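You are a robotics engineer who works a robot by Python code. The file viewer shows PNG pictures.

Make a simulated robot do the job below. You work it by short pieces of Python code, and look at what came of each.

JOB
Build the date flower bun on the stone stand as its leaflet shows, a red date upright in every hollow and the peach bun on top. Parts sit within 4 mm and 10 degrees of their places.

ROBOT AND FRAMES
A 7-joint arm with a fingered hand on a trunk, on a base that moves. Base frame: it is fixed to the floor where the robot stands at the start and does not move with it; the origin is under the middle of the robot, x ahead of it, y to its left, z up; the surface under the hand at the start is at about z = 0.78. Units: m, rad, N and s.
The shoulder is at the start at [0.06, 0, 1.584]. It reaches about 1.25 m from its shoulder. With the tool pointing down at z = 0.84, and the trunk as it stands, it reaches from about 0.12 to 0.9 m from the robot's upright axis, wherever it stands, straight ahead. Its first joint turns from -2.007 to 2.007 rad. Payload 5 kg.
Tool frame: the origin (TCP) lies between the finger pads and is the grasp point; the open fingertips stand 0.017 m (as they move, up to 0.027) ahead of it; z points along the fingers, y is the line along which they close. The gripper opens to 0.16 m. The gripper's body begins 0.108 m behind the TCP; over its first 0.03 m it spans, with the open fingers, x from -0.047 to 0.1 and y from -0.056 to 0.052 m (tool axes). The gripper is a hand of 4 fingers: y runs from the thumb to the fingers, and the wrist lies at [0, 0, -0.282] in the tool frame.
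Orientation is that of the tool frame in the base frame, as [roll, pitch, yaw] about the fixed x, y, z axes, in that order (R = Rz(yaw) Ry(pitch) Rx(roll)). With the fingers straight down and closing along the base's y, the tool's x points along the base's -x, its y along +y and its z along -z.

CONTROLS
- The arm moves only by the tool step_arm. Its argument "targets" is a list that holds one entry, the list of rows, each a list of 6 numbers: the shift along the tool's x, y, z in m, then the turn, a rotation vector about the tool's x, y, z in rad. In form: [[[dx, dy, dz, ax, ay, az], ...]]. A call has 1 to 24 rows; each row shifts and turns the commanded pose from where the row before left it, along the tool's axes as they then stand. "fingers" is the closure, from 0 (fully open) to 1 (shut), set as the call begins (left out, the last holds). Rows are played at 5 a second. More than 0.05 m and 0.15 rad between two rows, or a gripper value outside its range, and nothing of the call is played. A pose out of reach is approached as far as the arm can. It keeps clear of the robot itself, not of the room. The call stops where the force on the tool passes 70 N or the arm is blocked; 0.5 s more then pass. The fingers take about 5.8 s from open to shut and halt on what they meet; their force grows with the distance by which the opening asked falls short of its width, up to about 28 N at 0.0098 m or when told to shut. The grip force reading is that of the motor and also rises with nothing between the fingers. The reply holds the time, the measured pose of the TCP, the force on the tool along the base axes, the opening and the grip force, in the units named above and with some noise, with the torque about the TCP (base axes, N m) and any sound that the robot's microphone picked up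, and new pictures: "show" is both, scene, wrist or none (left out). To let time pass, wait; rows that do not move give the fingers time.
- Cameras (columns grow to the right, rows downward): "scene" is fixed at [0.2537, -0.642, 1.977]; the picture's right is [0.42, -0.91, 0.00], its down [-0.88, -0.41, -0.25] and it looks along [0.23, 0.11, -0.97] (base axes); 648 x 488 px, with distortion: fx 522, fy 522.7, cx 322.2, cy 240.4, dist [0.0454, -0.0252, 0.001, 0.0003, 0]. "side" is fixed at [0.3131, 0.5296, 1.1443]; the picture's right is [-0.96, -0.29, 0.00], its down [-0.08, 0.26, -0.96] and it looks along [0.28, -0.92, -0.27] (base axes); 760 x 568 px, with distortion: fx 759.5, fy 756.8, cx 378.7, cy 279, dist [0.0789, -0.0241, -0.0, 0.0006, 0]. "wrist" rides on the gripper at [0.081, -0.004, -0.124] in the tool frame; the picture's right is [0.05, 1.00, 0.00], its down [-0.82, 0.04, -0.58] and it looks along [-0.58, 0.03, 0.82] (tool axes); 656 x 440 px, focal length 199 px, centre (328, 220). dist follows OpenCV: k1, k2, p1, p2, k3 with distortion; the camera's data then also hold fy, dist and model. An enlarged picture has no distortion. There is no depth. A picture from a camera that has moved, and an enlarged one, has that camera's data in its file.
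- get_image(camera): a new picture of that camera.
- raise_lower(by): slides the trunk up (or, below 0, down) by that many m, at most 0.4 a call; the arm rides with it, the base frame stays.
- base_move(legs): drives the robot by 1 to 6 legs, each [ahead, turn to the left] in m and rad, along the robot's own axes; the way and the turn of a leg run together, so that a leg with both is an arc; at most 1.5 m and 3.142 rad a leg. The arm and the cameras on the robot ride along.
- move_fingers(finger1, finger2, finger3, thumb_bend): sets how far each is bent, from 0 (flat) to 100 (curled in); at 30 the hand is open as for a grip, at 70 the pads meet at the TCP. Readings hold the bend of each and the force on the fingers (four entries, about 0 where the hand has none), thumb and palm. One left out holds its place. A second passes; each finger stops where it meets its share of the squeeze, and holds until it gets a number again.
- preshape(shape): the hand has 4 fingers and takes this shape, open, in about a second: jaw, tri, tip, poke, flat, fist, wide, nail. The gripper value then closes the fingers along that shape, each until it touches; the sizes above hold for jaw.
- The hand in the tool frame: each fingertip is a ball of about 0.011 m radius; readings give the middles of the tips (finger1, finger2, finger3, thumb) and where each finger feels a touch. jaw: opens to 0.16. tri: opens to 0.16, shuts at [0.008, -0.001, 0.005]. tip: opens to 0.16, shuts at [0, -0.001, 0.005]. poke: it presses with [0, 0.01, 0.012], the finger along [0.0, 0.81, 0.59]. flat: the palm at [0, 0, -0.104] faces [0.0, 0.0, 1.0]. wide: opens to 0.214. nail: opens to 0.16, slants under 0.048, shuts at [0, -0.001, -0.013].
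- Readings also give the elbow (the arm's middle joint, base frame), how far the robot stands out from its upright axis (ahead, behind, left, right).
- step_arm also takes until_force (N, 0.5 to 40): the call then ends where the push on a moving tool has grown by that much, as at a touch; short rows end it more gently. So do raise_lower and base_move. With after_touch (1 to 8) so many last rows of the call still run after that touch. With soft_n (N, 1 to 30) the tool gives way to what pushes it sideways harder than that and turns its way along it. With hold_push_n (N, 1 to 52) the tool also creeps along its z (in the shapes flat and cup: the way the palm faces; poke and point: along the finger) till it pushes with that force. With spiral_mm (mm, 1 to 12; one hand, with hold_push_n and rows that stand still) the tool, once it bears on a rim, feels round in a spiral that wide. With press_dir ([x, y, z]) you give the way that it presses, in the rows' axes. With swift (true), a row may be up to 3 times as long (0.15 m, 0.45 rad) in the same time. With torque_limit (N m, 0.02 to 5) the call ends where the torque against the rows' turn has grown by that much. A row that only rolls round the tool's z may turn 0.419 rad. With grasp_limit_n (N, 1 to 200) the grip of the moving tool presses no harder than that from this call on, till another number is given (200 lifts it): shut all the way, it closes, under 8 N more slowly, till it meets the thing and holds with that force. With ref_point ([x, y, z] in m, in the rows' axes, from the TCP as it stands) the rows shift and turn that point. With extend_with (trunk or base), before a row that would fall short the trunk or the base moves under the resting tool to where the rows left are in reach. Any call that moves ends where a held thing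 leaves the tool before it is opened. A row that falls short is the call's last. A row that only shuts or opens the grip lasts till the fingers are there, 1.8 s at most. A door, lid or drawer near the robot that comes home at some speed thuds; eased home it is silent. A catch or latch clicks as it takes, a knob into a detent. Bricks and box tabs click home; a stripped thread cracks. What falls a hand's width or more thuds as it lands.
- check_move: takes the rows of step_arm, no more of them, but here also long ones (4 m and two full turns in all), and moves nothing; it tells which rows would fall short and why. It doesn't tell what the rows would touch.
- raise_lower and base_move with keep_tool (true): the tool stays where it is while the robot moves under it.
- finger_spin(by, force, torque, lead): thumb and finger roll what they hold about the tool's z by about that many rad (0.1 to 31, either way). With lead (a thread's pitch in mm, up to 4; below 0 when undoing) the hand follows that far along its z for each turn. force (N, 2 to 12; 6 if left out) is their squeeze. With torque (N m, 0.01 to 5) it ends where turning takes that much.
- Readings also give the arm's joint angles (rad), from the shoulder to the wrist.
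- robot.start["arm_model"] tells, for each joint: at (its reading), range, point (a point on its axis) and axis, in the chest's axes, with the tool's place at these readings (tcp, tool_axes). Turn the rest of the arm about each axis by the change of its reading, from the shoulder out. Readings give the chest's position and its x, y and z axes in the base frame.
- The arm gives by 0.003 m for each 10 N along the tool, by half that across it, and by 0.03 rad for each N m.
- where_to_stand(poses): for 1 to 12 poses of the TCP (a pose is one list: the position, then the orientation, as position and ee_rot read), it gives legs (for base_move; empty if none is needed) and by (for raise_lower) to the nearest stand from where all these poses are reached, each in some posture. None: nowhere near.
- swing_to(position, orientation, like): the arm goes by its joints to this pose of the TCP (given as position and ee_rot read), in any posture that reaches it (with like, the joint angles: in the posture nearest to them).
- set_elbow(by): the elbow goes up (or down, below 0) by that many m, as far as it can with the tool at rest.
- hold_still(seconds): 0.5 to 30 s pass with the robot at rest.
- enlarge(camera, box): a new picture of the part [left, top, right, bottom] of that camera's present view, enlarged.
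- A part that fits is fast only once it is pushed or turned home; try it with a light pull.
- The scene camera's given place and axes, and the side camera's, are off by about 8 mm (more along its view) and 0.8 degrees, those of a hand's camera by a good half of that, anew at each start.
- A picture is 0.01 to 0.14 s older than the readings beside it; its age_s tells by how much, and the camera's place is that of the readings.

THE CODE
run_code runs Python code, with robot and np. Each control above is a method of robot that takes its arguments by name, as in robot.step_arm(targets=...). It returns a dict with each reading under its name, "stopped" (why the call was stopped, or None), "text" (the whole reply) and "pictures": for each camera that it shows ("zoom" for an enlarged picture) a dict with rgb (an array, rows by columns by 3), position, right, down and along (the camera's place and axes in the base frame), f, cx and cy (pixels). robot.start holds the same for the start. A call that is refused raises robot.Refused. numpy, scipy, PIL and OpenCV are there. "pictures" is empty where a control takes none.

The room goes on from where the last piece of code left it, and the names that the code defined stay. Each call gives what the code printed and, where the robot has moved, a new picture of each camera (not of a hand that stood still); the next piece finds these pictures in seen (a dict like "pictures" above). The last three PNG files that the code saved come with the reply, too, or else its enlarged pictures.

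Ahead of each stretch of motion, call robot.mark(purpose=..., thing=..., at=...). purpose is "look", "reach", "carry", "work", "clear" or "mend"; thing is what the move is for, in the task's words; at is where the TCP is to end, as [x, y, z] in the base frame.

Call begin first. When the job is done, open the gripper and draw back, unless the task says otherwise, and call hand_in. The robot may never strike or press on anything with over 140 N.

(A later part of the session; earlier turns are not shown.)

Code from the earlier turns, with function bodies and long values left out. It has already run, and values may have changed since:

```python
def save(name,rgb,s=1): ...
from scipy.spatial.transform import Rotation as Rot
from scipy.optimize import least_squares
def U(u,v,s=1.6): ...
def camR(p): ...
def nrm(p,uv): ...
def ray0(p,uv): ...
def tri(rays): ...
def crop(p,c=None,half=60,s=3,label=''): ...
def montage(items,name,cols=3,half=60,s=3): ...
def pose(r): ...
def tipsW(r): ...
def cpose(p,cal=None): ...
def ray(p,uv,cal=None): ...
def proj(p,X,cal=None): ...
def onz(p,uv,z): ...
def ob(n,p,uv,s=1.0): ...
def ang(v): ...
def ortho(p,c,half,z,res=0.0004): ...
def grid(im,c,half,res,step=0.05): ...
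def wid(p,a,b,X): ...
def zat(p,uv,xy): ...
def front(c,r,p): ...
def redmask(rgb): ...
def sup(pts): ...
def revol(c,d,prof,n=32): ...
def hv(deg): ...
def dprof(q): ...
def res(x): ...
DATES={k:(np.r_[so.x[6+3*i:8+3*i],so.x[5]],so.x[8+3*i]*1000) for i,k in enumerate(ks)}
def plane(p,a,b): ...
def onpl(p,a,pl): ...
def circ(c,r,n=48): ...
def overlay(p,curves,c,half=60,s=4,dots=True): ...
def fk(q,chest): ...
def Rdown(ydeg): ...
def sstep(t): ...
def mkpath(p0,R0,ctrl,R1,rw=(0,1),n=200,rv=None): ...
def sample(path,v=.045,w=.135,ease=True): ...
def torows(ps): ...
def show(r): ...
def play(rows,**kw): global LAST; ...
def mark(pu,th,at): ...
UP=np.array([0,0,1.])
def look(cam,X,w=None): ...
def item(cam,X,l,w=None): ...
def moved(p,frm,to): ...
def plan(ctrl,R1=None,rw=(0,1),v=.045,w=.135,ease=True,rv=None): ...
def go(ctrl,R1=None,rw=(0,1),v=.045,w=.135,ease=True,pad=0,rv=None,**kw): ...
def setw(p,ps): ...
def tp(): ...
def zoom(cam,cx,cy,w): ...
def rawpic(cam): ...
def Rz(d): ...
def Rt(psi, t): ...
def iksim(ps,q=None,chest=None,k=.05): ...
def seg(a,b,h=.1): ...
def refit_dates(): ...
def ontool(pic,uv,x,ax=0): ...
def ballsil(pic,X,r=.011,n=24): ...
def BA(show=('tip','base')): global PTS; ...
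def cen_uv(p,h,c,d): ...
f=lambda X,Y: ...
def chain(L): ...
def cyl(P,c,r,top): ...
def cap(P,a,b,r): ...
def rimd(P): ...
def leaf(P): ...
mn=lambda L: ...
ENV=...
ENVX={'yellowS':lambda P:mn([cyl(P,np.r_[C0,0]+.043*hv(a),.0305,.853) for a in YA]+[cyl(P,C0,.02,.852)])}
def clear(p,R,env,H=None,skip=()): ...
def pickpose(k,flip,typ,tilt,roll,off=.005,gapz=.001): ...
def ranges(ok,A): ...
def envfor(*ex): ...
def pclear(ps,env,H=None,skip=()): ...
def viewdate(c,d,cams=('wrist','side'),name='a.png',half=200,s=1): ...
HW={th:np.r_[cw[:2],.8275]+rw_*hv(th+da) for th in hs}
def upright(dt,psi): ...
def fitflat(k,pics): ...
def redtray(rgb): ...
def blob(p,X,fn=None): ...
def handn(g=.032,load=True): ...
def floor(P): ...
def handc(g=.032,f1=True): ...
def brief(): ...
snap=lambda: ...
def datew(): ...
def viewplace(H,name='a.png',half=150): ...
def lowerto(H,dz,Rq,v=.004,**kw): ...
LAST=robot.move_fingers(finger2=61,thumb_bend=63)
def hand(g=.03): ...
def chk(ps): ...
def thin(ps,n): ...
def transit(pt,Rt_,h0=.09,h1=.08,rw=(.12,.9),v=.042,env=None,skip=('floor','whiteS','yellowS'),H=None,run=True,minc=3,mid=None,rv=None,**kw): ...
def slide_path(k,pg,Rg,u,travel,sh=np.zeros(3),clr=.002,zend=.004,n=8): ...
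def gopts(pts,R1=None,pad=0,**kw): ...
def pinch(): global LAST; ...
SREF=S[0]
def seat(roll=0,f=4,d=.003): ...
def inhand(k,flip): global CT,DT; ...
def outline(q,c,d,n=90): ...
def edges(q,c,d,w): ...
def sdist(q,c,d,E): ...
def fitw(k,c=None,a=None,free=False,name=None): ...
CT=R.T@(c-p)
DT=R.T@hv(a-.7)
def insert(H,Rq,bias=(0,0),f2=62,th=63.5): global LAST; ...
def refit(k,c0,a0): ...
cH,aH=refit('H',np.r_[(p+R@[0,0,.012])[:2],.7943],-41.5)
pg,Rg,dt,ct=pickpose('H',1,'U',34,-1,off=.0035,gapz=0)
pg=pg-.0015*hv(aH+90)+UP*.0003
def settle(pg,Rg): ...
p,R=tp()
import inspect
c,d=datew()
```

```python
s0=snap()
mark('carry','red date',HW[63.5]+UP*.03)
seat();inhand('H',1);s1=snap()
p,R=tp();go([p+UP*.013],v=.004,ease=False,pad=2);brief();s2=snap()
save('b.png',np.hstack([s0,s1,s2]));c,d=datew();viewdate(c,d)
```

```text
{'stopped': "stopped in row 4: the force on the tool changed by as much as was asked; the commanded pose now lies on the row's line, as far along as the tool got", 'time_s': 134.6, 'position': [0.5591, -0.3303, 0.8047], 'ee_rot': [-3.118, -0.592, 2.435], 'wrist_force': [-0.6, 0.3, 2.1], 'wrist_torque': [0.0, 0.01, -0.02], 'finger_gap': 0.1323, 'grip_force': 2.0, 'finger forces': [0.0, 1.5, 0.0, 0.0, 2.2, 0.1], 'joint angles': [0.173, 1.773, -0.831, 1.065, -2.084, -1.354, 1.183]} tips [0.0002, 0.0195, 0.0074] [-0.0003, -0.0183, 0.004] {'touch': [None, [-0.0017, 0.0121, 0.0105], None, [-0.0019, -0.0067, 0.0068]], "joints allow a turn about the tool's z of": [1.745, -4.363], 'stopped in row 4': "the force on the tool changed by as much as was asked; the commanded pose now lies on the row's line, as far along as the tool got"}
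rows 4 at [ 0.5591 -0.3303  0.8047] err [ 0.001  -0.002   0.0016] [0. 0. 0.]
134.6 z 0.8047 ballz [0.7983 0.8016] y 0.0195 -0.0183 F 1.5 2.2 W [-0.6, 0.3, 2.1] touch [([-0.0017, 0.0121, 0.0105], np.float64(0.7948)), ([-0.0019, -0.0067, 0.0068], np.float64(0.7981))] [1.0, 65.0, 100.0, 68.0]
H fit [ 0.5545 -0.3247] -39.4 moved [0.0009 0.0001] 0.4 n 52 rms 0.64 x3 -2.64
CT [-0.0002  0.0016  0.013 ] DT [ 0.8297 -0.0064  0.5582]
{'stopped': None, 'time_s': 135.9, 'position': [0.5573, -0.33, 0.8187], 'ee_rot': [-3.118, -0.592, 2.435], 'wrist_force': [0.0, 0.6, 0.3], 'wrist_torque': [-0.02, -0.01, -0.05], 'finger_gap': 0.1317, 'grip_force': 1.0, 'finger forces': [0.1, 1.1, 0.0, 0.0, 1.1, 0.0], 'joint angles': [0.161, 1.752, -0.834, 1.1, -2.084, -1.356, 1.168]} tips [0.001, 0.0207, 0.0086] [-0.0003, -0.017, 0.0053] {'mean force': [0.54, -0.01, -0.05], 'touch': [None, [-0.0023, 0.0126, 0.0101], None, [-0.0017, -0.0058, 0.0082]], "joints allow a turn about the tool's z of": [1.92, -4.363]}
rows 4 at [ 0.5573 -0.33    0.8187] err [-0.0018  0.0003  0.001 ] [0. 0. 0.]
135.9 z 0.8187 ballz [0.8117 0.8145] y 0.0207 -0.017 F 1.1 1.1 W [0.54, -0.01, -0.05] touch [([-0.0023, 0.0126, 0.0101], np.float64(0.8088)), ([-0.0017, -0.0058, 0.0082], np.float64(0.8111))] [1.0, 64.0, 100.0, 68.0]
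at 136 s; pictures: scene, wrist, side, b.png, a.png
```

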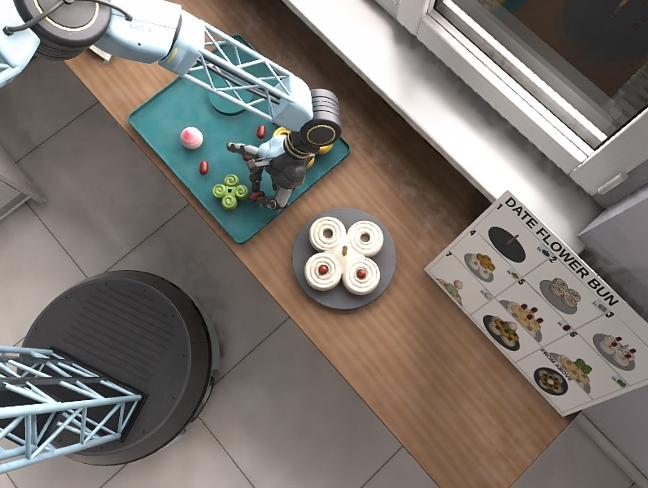

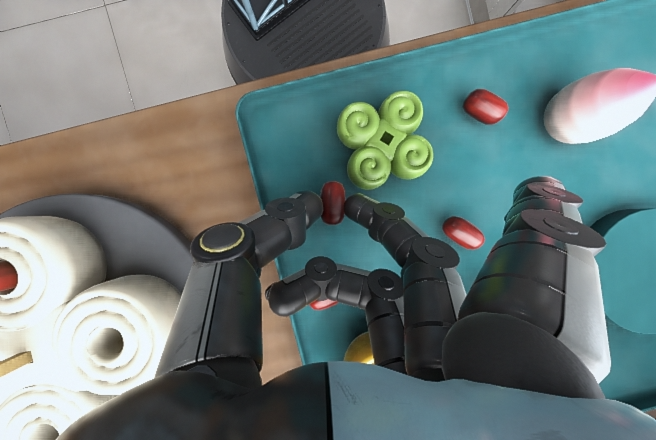

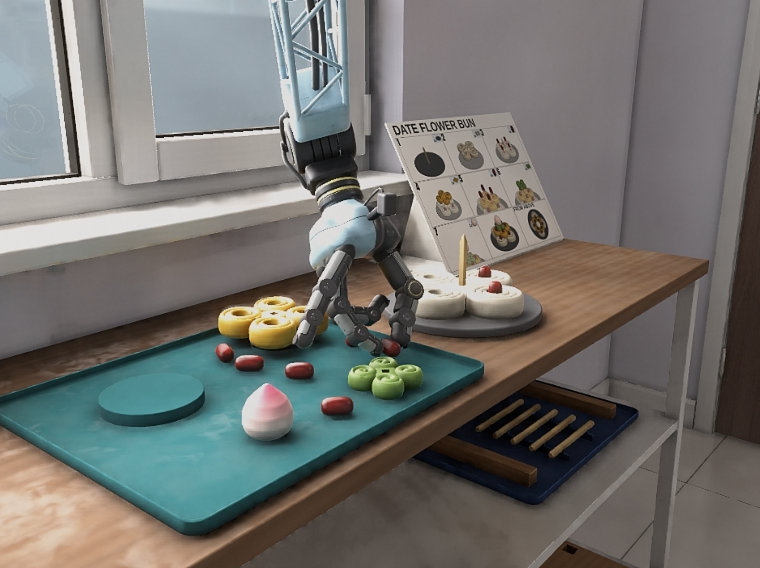

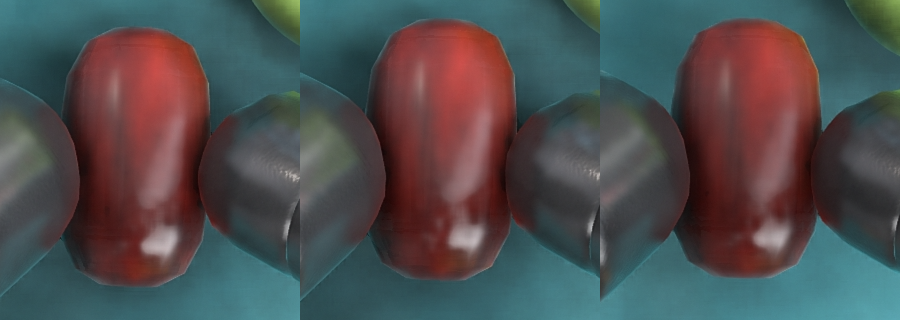

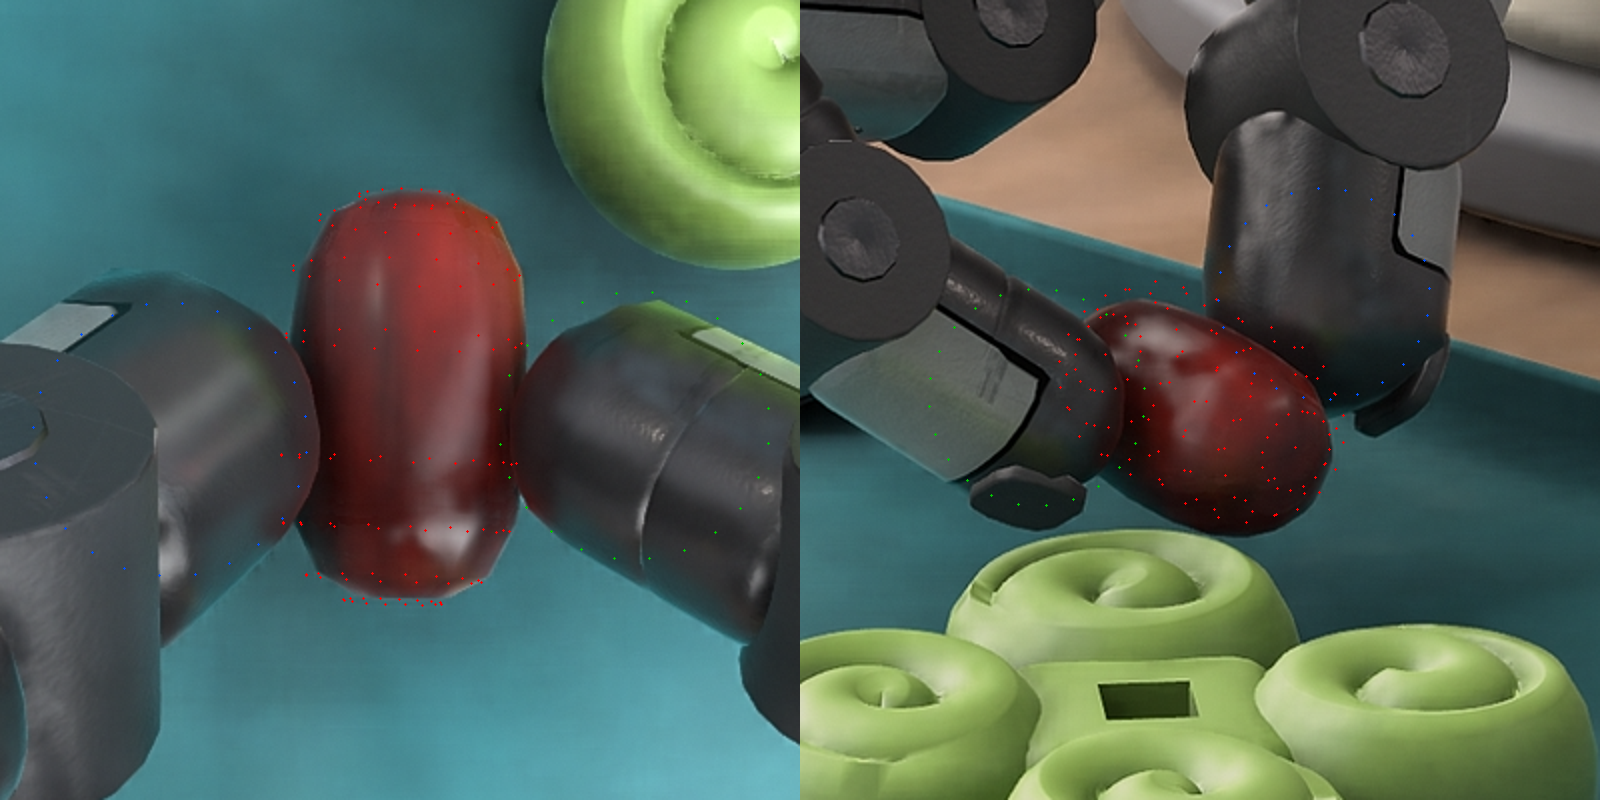

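```python
def fit2(cams=('wrist','side'),freeD=True,name=None):
    p,R=tp();c,d=datew();Q=[look(cam,c,{'wrist':140,'side':126,'scene':108}[cam]) for cam in cams]
    u=np.cross(d,R[:,1]);u/=np.linalg.norm(u);v=np.cross(d,u)
    def g(x):
        dd=d+u*x[3]*20+v*x[4]*20;return c+x[:3],dd/np.linalg.norm(dd)
    x=np.zeros(5)
    for w in(20,10,8):
        E=[edges(q,*g(x),w) for q in Q]
        so=least_squares(lambda x:np.concatenate([sdist(q,*g(x),e)+1.5 for q,e in zip(Q,E) if len(e)]+[x*500]),x,loss='soft_l1',x_scale=.001);x=so.x
    c2,d2=g(x);print('n',[len(e) for e in E],'rms',np.std(so.fun).round(2),'shift tool',R.T@x[:3],'deg',np.degrees(x[3:]*20))
    return R.T@(c2-p),R.T@d2
print(fit2(),CT,DT)
for lean in(75,85,95,105,115):
    Rq=upright(DT,lean);pq=HW[63.5]+UP*.027-Rq@CT
    print(lean,clear(pq-UP*.016,Rq,envfor('dH'),hand(.04),('whiteS',)));transit(pq,Rq,h0=.12,h1=.13,env=envfor('dH'),H=hand(.017),run=False)
```

```text
n [54, 51] rms 1.65 shift tool [-0.0005  0.0008  0.0012] deg [-0.0807 -0.6854]
(array([-0.0007,  0.0024,  0.0142]), array([0.8305, 0.0056, 0.5571])) [-0.0002  0.0016  0.013 ] [ 0.8297 -0.0064  0.5582]
75 (0.01005311245861928, 'th', 'whiteS')
18 (9.3, 'f2t', 'green', 'row 1/18') would fall short: row 17, 18 (row 17: the arm would meet the robot's body; short by 0.012 m and 0.0 rad; another posture of the arm reaches the last pose; with extend_with the robot looks for a place from which the rows are in reach)
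85 (0.010020638605854473, 'th', 'whiteS')
17 (9.4, 'f2t', 'green', 'row 1/17') every row is in reach
95 (0.009994588090828264, 'th', 'whiteS')
17 (9.3, 'f2t', 'green', 'row 1/17') every row is in reach
105 (0.009975646999152887, 'th', 'whiteS')
17 (9.3, 'f2t', 'green', 'row 1/17') every row is in reach
115 (0.008476233979508186, 'th', 'whiteS')
16 (9.4, 'f2t', 'green', 'row 1/16') every row is in reach
at 136 s; pictures: scene, wrist, side, 373_zoom.png, 374_zoom.png
```

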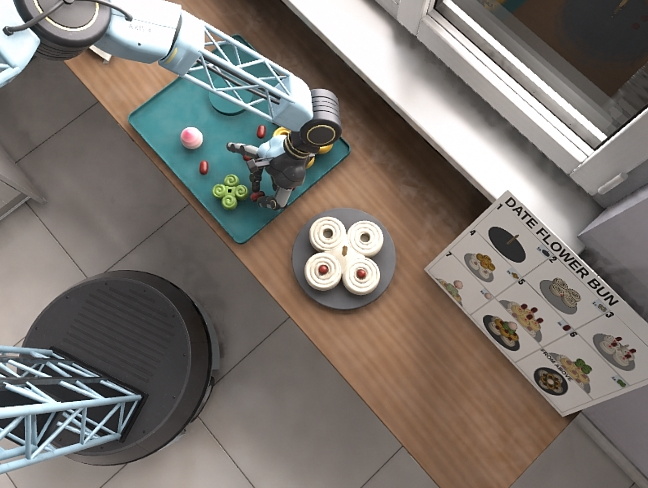

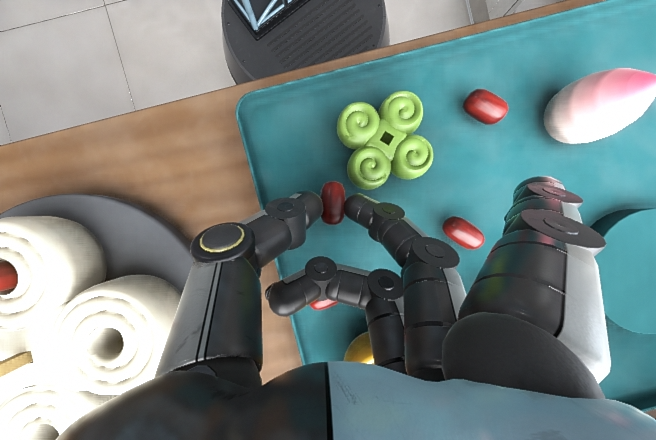

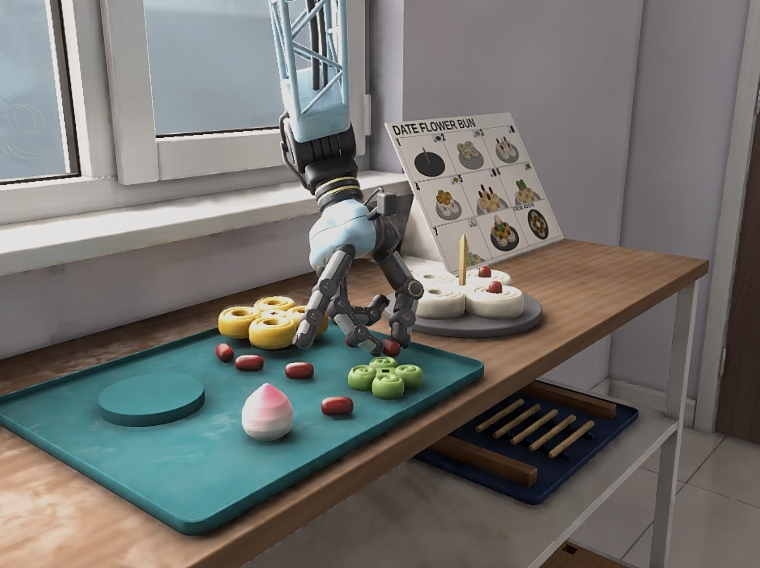

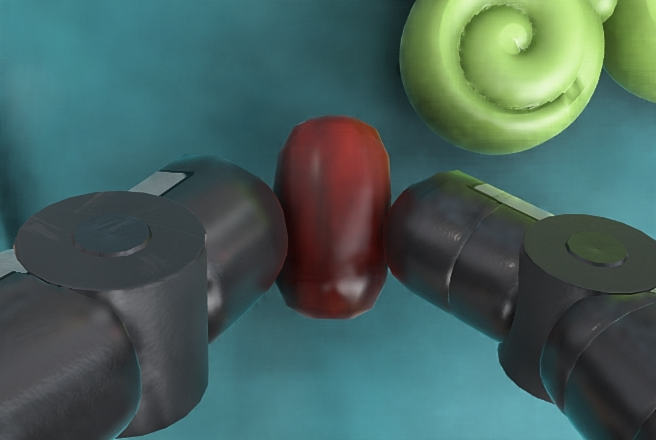

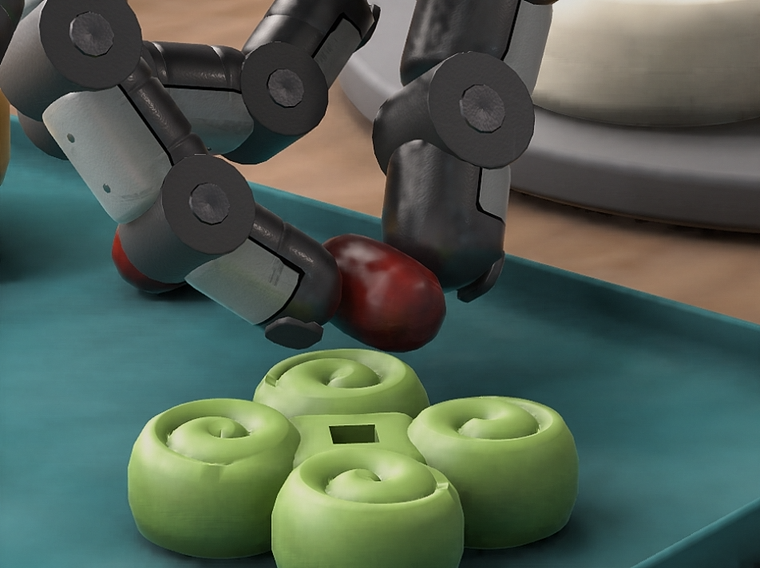

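```python
CT,DT=fit2()
Hh=HW[63.5];Rq=upright(DT,100);pq=Hh+UP*.027-Rq@CT
mark('carry','red date',pq-UP*.015)
ok=transit(pq,Rq,h0=.12,h1=.12,env=envfor('dH'),H=hand(.017))
brief();save('b.png',np.hstack([s2,snap()]));viewplace(Hh)
```

```text
n [52, 52] rms 1.66 shift tool [-0.0005  0.0008  0.0012] deg [ 0.0174 -0.6584]
17 (9.3, 'f2t', 'green', 'row 1/17') every row is in reach
{'stopped': None, 'time_s': 140.7, 'position': [0.5349, -0.4987, 0.8617], 'ee_rot': [-3.128, 0.974, 1.758], 'wrist_force': [0.0, -0.6, -0.5], 'wrist_torque': [-0.01, 0.02, 0.0], 'finger_gap': 0.1316, 'grip_force': 1.2, 'finger forces': [0.1, 1.1, 0.1, 0.1, 1.2, 0.1], 'joint angles': [0.518, 1.466, -0.038, 1.747, -2.321, 0.993, 1.656]} tips [0.001, 0.0207, 0.0086] [-0.0003, -0.017, 0.0053] {'touch': [None, [-0.002, 0.0121, 0.0096], None, [-0.0025, -0.0058, 0.008]], "joints allow a turn about the tool's z of": [2.094, -6.109]}
rows 17 at [ 0.5349 -0.4987  0.8617] err [ 0.0029  0.0022 -0.0002] [0.0037 0.0032 0.0014]
elbow [0.493, -0.2511, 1.4781]
140.7 z 0.8617 ballz [0.8559 0.8591] y 0.0207 -0.017 F 1.1 1.2 W [0.0, -0.6, -0.5] touch [([-0.002, 0.0121, 0.0096], np.float64(0.8579)), ([-0.0025, -0.0058, 0.008], np.float64(0.8593))] [1.0, 64.0, 100.0, 69.0]
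date-hollow [0.0029 0.0022 0.0267] tilt [-0.003  0.004 -1.   ]
at 141 s; pictures: scene, wrist, side, b.png, a.png
```

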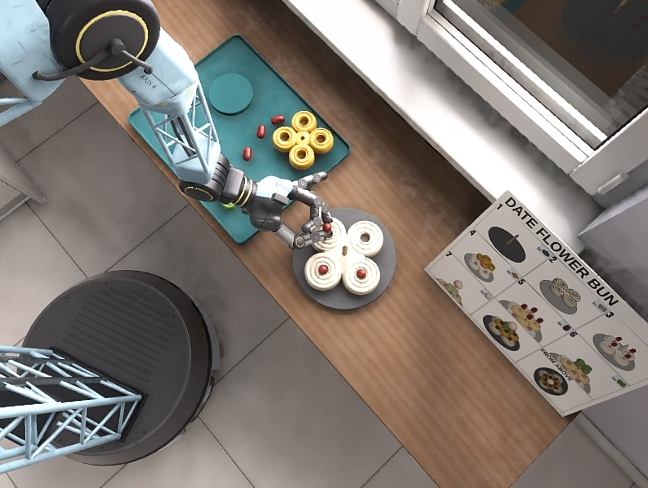

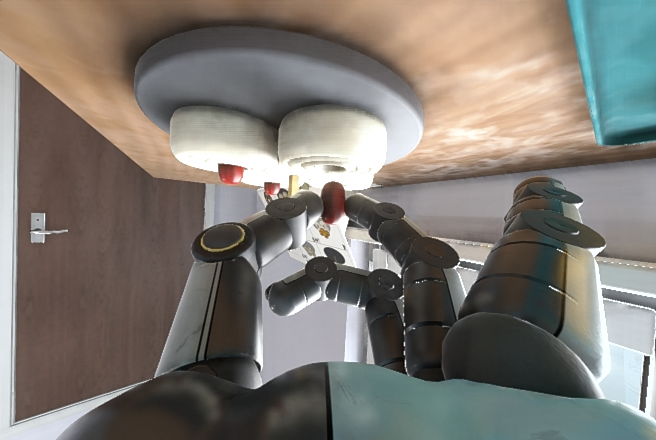

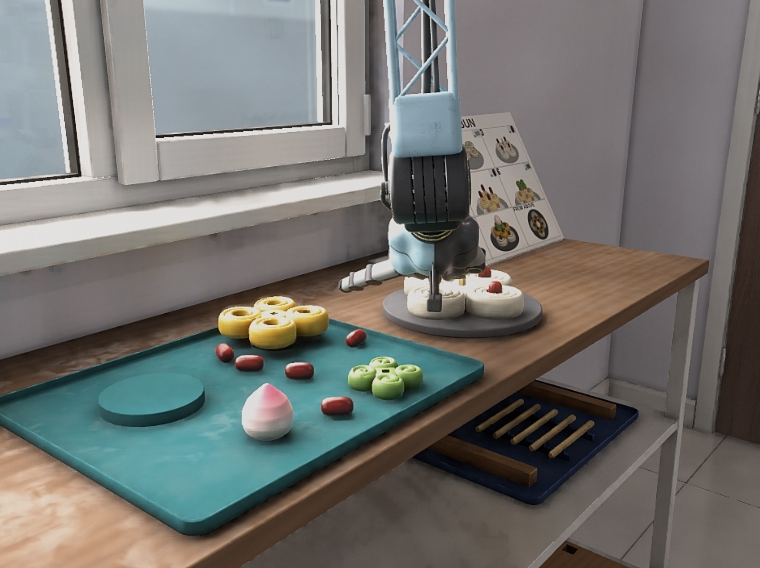

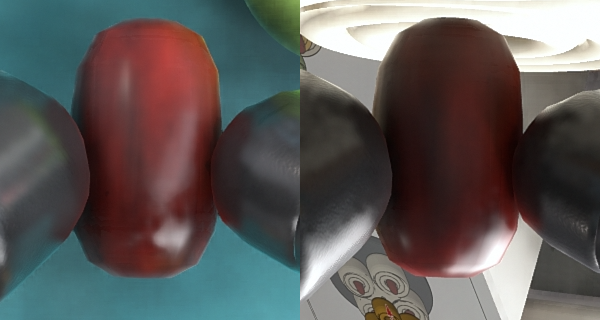

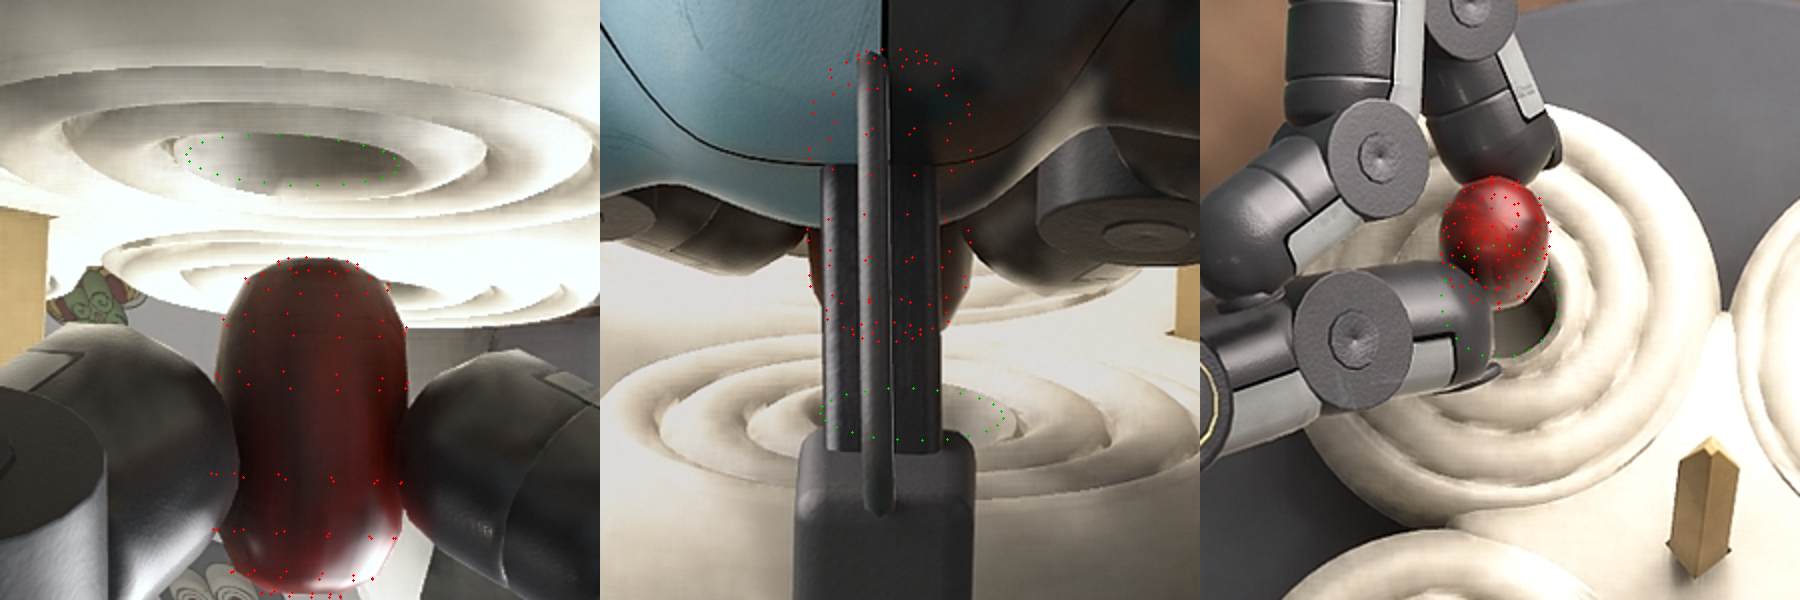

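```python
print(insert(Hh,Rq))
```

```text
{'stopped': None, 'time_s': 141.9, 'position': [0.5334, -0.5019, 0.852], 'ee_rot': [-3.129, 0.972, 1.758], 'wrist_force': [0.0, 0.5, -0.4], 'wrist_torque': [-0.03, 0.01, -0.02], 'finger_gap': 0.1316, 'grip_force': 0.6, 'finger forces': [0.0, 1.1, 0.0, 0.0, 1.2, 0.0], 'joint angles': [0.522, 1.485, -0.04, 1.73, -2.327, 0.991, 1.66]} tips [0.001, 0.0207, 0.0086] [-0.0003, -0.017, 0.0053] {'touch': [None, [-0.0013, 0.0128, 0.0101], None, [-0.0021, -0.0061, 0.0079]], "joints allow a turn about the tool's z of": [2.094, -3.665]}
err [ 0.0002 -0.0019 -0.0015]
mouth [ 0.0014 -0.001 ] 0.01700558606124347 dz 0.013146641769723542
{'stopped': None, 'time_s': 142.9, 'position': [0.5318, -0.5003, 0.849], 'ee_rot': [-3.129, 0.972, 1.758], 'wrist_force': [-0.1, 1.5, -0.7], 'wrist_torque': [0.02, 0.0, -0.02], 'finger_gap': 0.1316, 'grip_force': 0.7, 'finger forces': [0.0, 1.1, 0.1, 0.0, 1.2, 0.0], 'joint angles': [0.522, 1.491, -0.04, 1.728, -2.328, 0.993, 1.663]} tips [0.001, 0.0207, 0.0086] [-0.0003, -0.017, 0.0053] {'touch': [None, [-0.0019, 0.012, 0.01], None, [-0.0018, -0.0059, 0.0081]], "joints allow a turn about the tool's z of": [2.094, -3.665]}
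err [-0.0006  0.0009  0.0009]
142.9 z 0.849 ballz [0.8432 0.8464] y 0.0207 -0.017 F 1.1 1.2 W [-0.1, 1.5, -0.7] touch [([-0.0019, 0.012, 0.01], np.float64(0.8448)), ([-0.0018, -0.0059, 0.0081], np.float64(0.846))] [1.0, 64.0, 100.0, 69.0]
date-hollow [-0.0002  0.0006  0.014 ] tilt [-0.003  0.006 -1.   ]
144.2 z 0.8492 ballz [0.8449 0.847 ] y 0.0238 -0.0198 F 0.0 0.0 W [-0.23, 0.01, 0.13] touch [None, None] [1.0, 63.0, 100.0, 68.0]
date-hollow [-0.0001  0.0006  0.0142] tilt [-0.003  0.006 -1.   ]
True
at 144 s; pictures: scene, wrist, side, b.png, a.png
```

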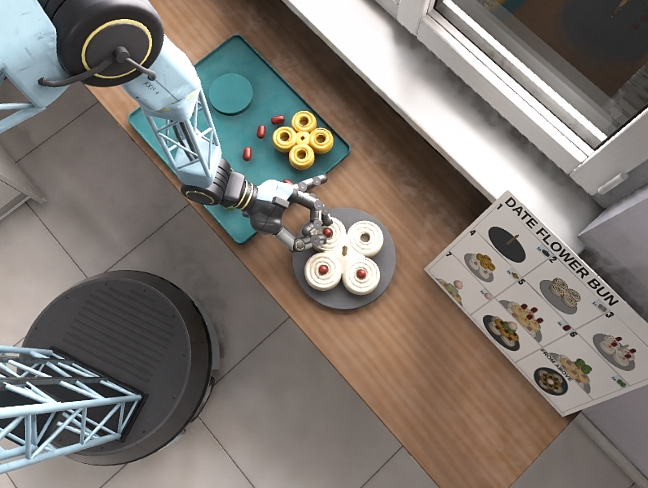

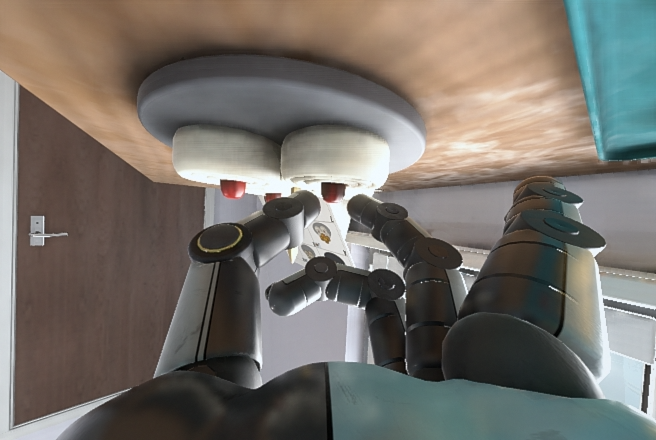

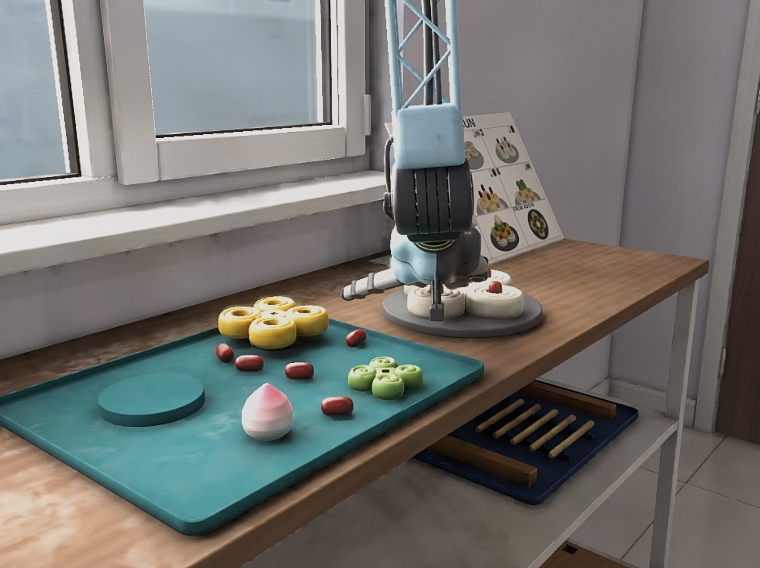

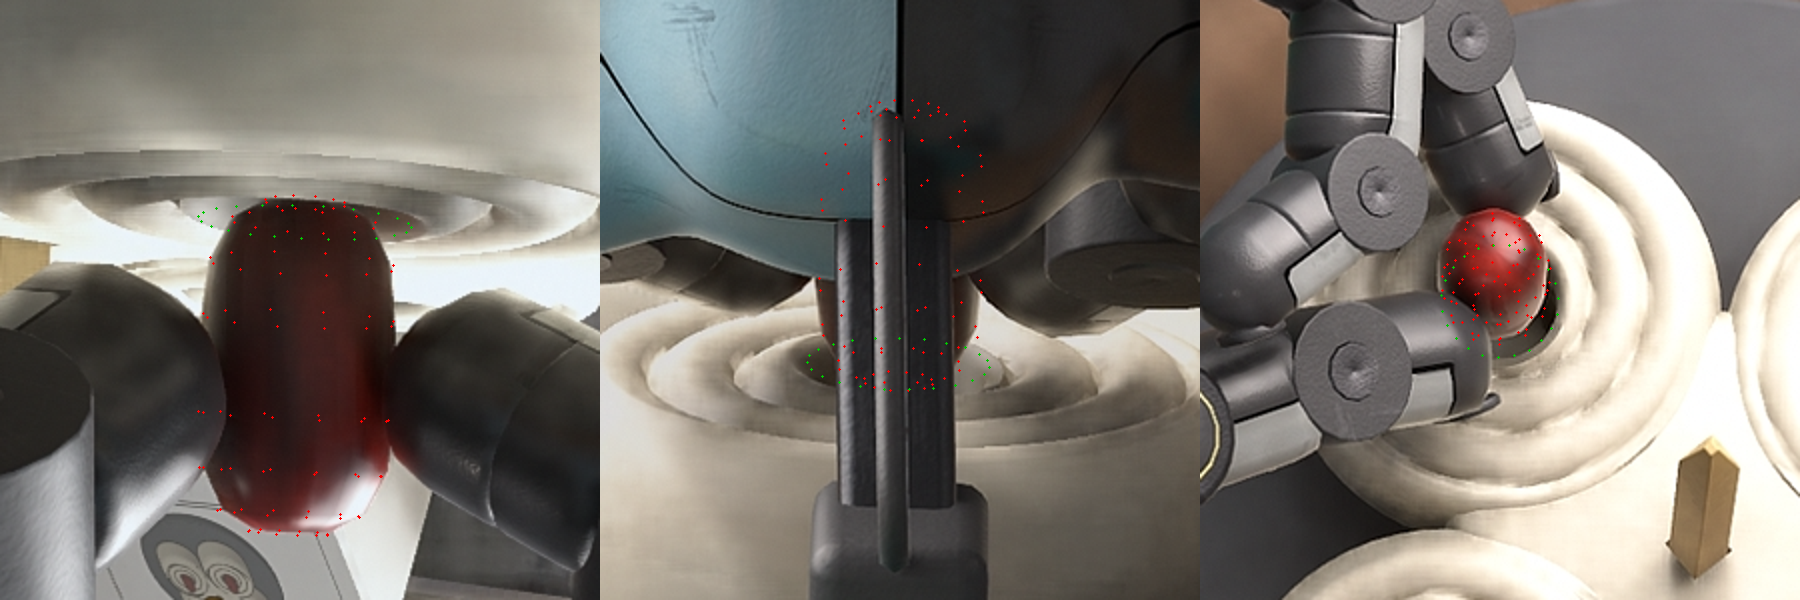

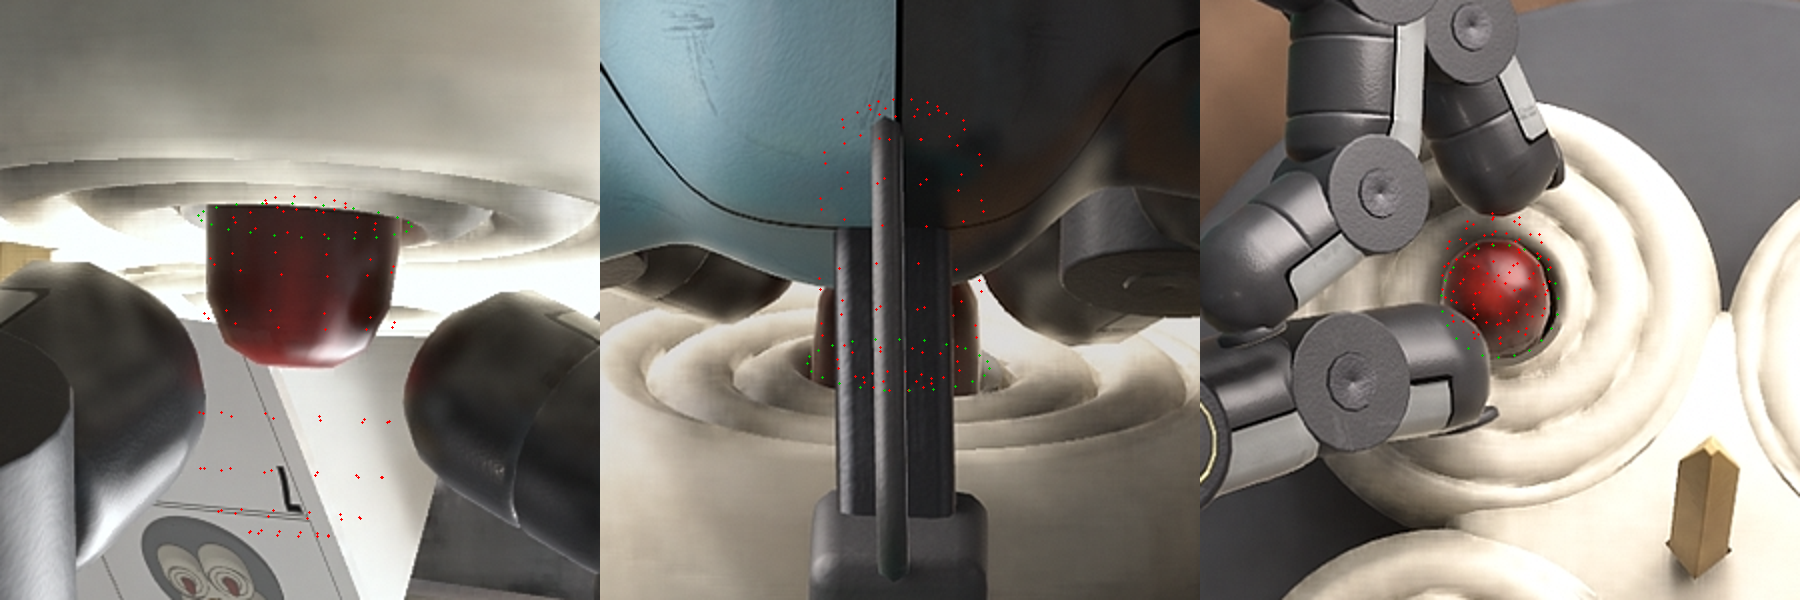

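```python
DATES.pop('H');ENV.pop('dH');ENV['w63']=ENVX['w63']
HAND=hand(.03)
for k,flip in(('C',0),('C',1),('D',0),('D',1),('G',0),('G',1)):
    for tilt in(30,34):
        pg,Rg,dt,ct=pickpose(k,flip,'U',tilt,-1.5,.0035)
        print(k,flip,tilt,pg,clear(pg,Rg,envfor('d'+k),HAND,('floor',)))
pg,Rg,dt,ct=pickpose('C',0,'U',32,-1.5,.0035)
transit(pg+UP*.022,Rg,h0=.12,h1=.1,H=hand(.023),minc=1.5,run=False)
for lean in(10,20,30,40,50,60):
    Rq=upright(dt,lean);pq=HW[-26.5]+UP*.027-Rq@ct
    print(lean,clear(pq-UP*.014,Rq,envfor('dC'),hand(.03),('whiteS',)),robot.where_to_stand(poses=[[*map(float,pq),*map(float,Rot.from_matrix(Rq).as_euler('xyz'))]])['text'][:120])
```

```text
C 0 30 [ 0.5618 -0.1739  0.8067] (0.005204846059808586, 'f2', 'green')
C 0 34 [ 0.5615 -0.174   0.8064] (0.0031569975257990657, 'f3', 'green')
C 1 30 [ 0.5718 -0.1668  0.8067] (-0.012978775983272649, 'f3', 'peach')
C 1 34 [ 0.5721 -0.1666  0.8064] (-0.01683510378705154, 'f3', 'peach')
D 0 30 [ 0.6371 -0.2519  0.8067] (-0.005635428137109811, 'f1', 'yellow')
D 0 34 [ 0.6368 -0.2519  0.8064] (-0.004709849586788873, 'f1', 'yellow')
D 1 30 [ 0.6476 -0.2455  0.8067] (0.00307813862105797, 'th', 'yellow')
D 1 34 [ 0.6478 -0.2454  0.8064] (0.0012326370687017092, 'th', 'yellow')
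G 0 30 [ 0.614  -0.3808  0.8067] (-0.007416040084109498, 'f2', 'yellow')
G 0 34 [ 0.614  -0.3811  0.8064] (-0.006575647588631725, 'f2', 'yellow')
G 1 30 [ 0.6138 -0.3685  0.8067] (-0.012060096177046243, 'th', 'yellow')
G 1 34 [ 0.6139 -0.3682  0.8064] (-0.0130463198087639, 'th', 'yellow')
18 (6.0, 'f2t', 'w63', 'row 1/18') every row is in reach
10 (-0.007700487360054513, 'wrist', 'sill') legs: [[0.0, -0.464], [0.1677, 0.0], [0.0, 0.464]]
by: -0.4
20 (0.0023842245480237556, 'wrist', 'sill') legs: [[0.0, -0.464], [0.1677, 0.0], [0.0, 0.464]]
by: -0.2
30 (0.009348371477229774, 'th', 'whiteS') legs: [[0.0, -0.464], [0.1677, 0.0], [0.0, 0.464]]
by: -0.2
40 (0.009346493242275131, 'th', 'whiteS') legs: [[0.0, -0.785], [0.1061, 0.0], [0.0, 0.785]]
by: -0.2
50 (0.00930448665653172, 'th', 'whiteS') legs: [[0.0, -0.785], [0.1061, 0.0], [0.0, 0.785]]
by: -0.1
60 (0.00930448665653172, 'th', 'whiteS') legs: [[0.075, 0.0]]
by: -0.1
at 144 s; pictures: scene, wrist, side
```

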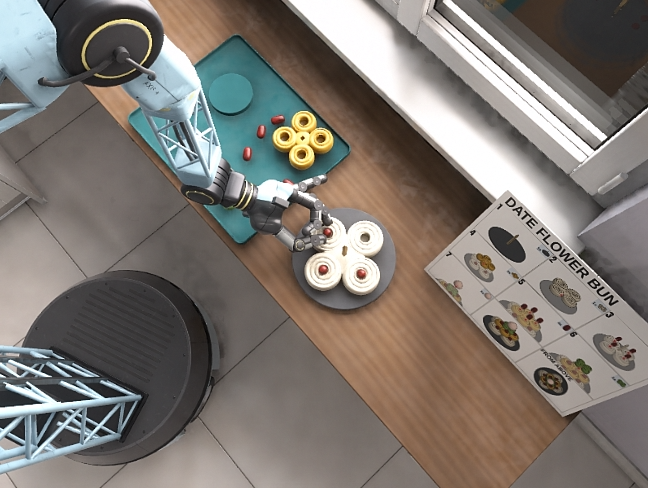

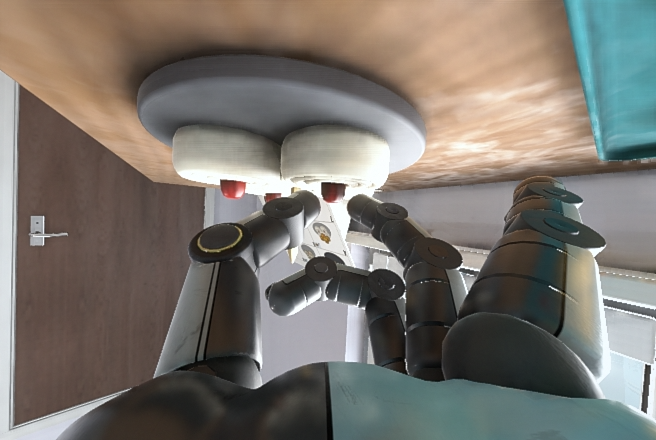

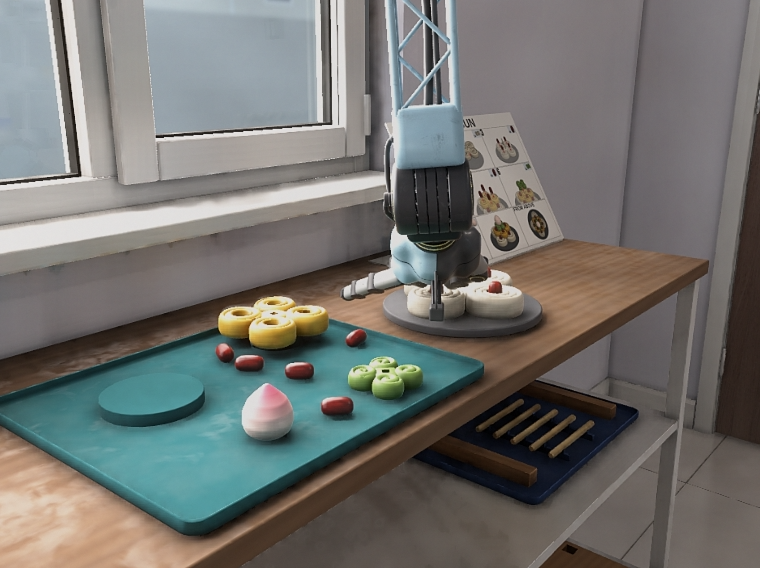

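```python
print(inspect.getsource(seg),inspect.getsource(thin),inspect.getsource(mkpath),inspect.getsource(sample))
def vplan(p,R,pt,Rt_,h0=.12,h1=.12,rw=(.12,.9),mid=None,rv=None):
    u=(pt-p)*[1,1,0];u*=.04/max(np.linalg.norm(u),.04)
    ctrl=[p+UP*h0*.8,p+UP*h0+u]+(mid or [])+[pt+UP*h1-u,pt+UP*h1*.6,pt]
    return sample(mkpath(p,R,ctrl,Rt_,rw,rv=rv),.042,.145,True)
ps1=vplan(*tp(),pg+UP*.022,Rg)
for lean in(40,50,60,70,80):
    Rq=upright(dt,lean);pq=HW[-26.5]+UP*.013-Rq@ct
    ps2=vplan(*ps1[-1],pq,Rq,.12,.15)
    print(lean,pclear(ps2,envfor('dC'),hand(.024),('floor','whiteS')),chk(thin(ps1,10)+thin(ps2,14)[1:]))
```

```text
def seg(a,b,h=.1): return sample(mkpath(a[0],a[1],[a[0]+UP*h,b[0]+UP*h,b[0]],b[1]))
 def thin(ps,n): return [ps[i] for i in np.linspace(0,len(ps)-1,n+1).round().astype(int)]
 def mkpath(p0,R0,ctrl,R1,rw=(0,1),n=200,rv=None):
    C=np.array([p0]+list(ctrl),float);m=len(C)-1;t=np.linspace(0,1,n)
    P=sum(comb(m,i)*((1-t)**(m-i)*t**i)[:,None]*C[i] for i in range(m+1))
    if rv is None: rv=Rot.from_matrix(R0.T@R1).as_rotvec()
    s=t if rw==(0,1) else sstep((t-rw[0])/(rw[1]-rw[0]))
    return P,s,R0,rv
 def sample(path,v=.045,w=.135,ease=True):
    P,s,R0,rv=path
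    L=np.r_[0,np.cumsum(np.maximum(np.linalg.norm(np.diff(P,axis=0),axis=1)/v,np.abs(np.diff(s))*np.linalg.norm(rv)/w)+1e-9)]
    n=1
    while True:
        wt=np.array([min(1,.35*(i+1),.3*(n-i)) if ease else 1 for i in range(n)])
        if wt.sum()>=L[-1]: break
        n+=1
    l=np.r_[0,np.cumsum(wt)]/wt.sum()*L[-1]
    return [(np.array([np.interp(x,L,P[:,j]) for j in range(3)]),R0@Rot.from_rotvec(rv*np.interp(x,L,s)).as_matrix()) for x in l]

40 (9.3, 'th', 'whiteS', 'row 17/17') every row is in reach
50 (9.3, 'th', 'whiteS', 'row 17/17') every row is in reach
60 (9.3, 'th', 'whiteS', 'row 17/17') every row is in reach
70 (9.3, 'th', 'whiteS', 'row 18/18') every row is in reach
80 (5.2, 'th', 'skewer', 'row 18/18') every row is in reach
at 144 s; pictures: scene, wrist, side
```

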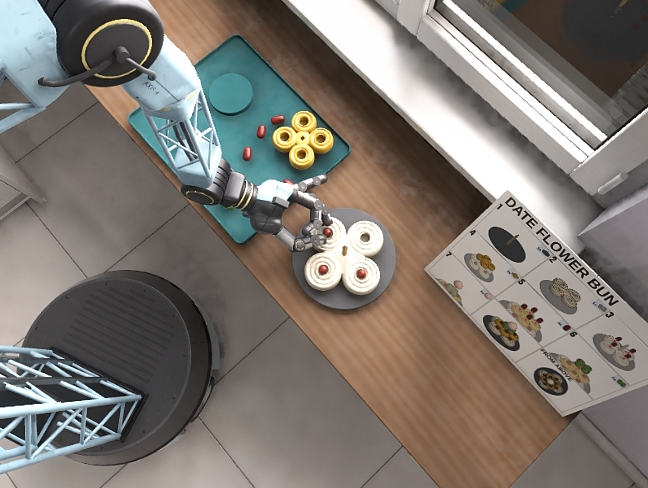

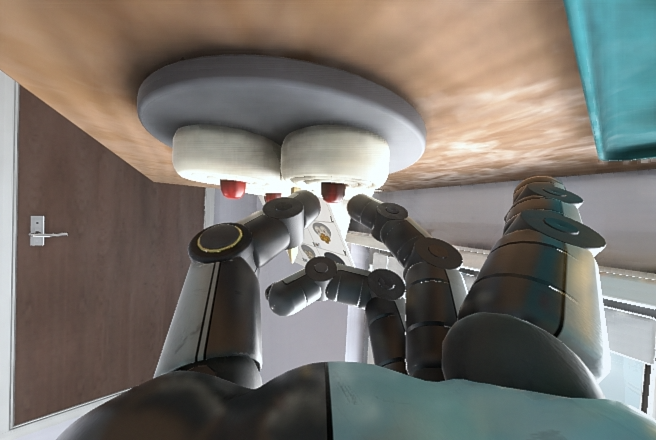

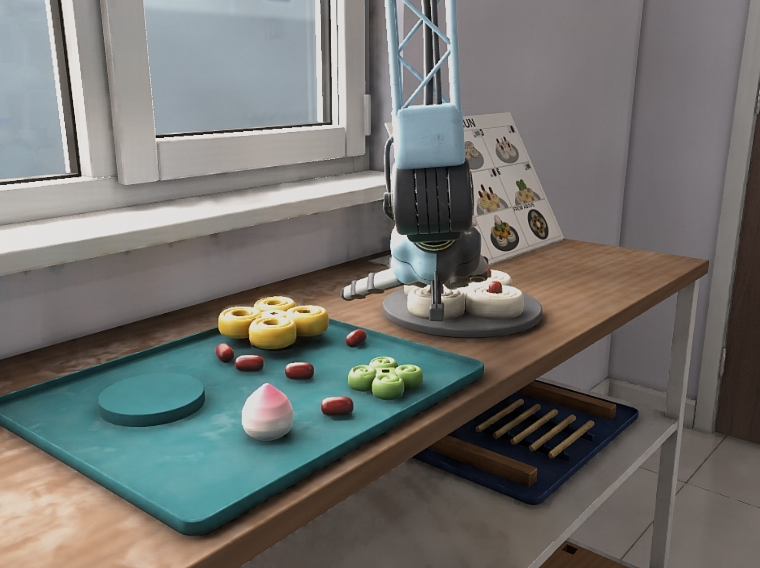

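```python
def pick_at(k,flip,tilt,roll=-1.5):
    pg,Rg,dt,ct=pickpose(k,flip,'U',tilt,roll,.0035);return pg-Rg[:,1]*.0015+UP*.0003,Rg
pg,Rg=pick_at('C',0,31)
mark('reach','red date',pg)
ok=transit(pg+UP*.02,Rg,h0=.12,h1=.1,H=hand(.026),minc=1.5);brief()
print(refit('C',*DATES['C']));viewdate(DATES['C'][0],hv(DATES['C'][1]))
```

```text
18 (7.2, 'f2t', 'w63', 'row 1/18') every row is in reach
{'stopped': None, 'time_s': 148.3, 'position': [0.5604, -0.1737, 0.8268], 'ee_rot': [-3.113, -0.544, 0.397], 'wrist_force': [0.1, 0.3, 0.0], 'wrist_torque': [-0.01, 0.02, 0.0], 'finger_gap': 0.1407, 'grip_force': 0.0, 'finger forces': [0.0, 0.0, 0.0, 0.0, 0.0, 0.0], 'joint angles': [1.424, 1.744, 0.756, 1.986, -2.595, 0.469, 2.346]} tips [-0.0005, 0.0287, 0.0083] [0.0004, -0.0264, 0.004] {"joints allow a turn about the tool's z of": [0.698, -5.76]}
rows 18 at [ 0.5604 -0.1737  0.8268] err [-0.0008 -0.0011 -0.0001] [-0.0003 -0.0036  0.008 ]
elbow [0.1554, -0.4749, 1.357]
148.3 z 0.8268 ballz [0.8187 0.8242] y 0.0287 -0.0264 F 0.0 0.0 W [0.1, 0.3, 0.0] touch [None, None] [1.0, 60.0, 100.0, 63.0]
C fit [ 0.5668 -0.1707] 22.9 moved [-0.0005 -0.0001] -0.2 n 84 rms 0.96 x3 -1.19
(array([ 0.5668, -0.1707,  0.7943]), np.float64(22.93653220931474))
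at 148 s; pictures: scene, wrist, side, a.png
```

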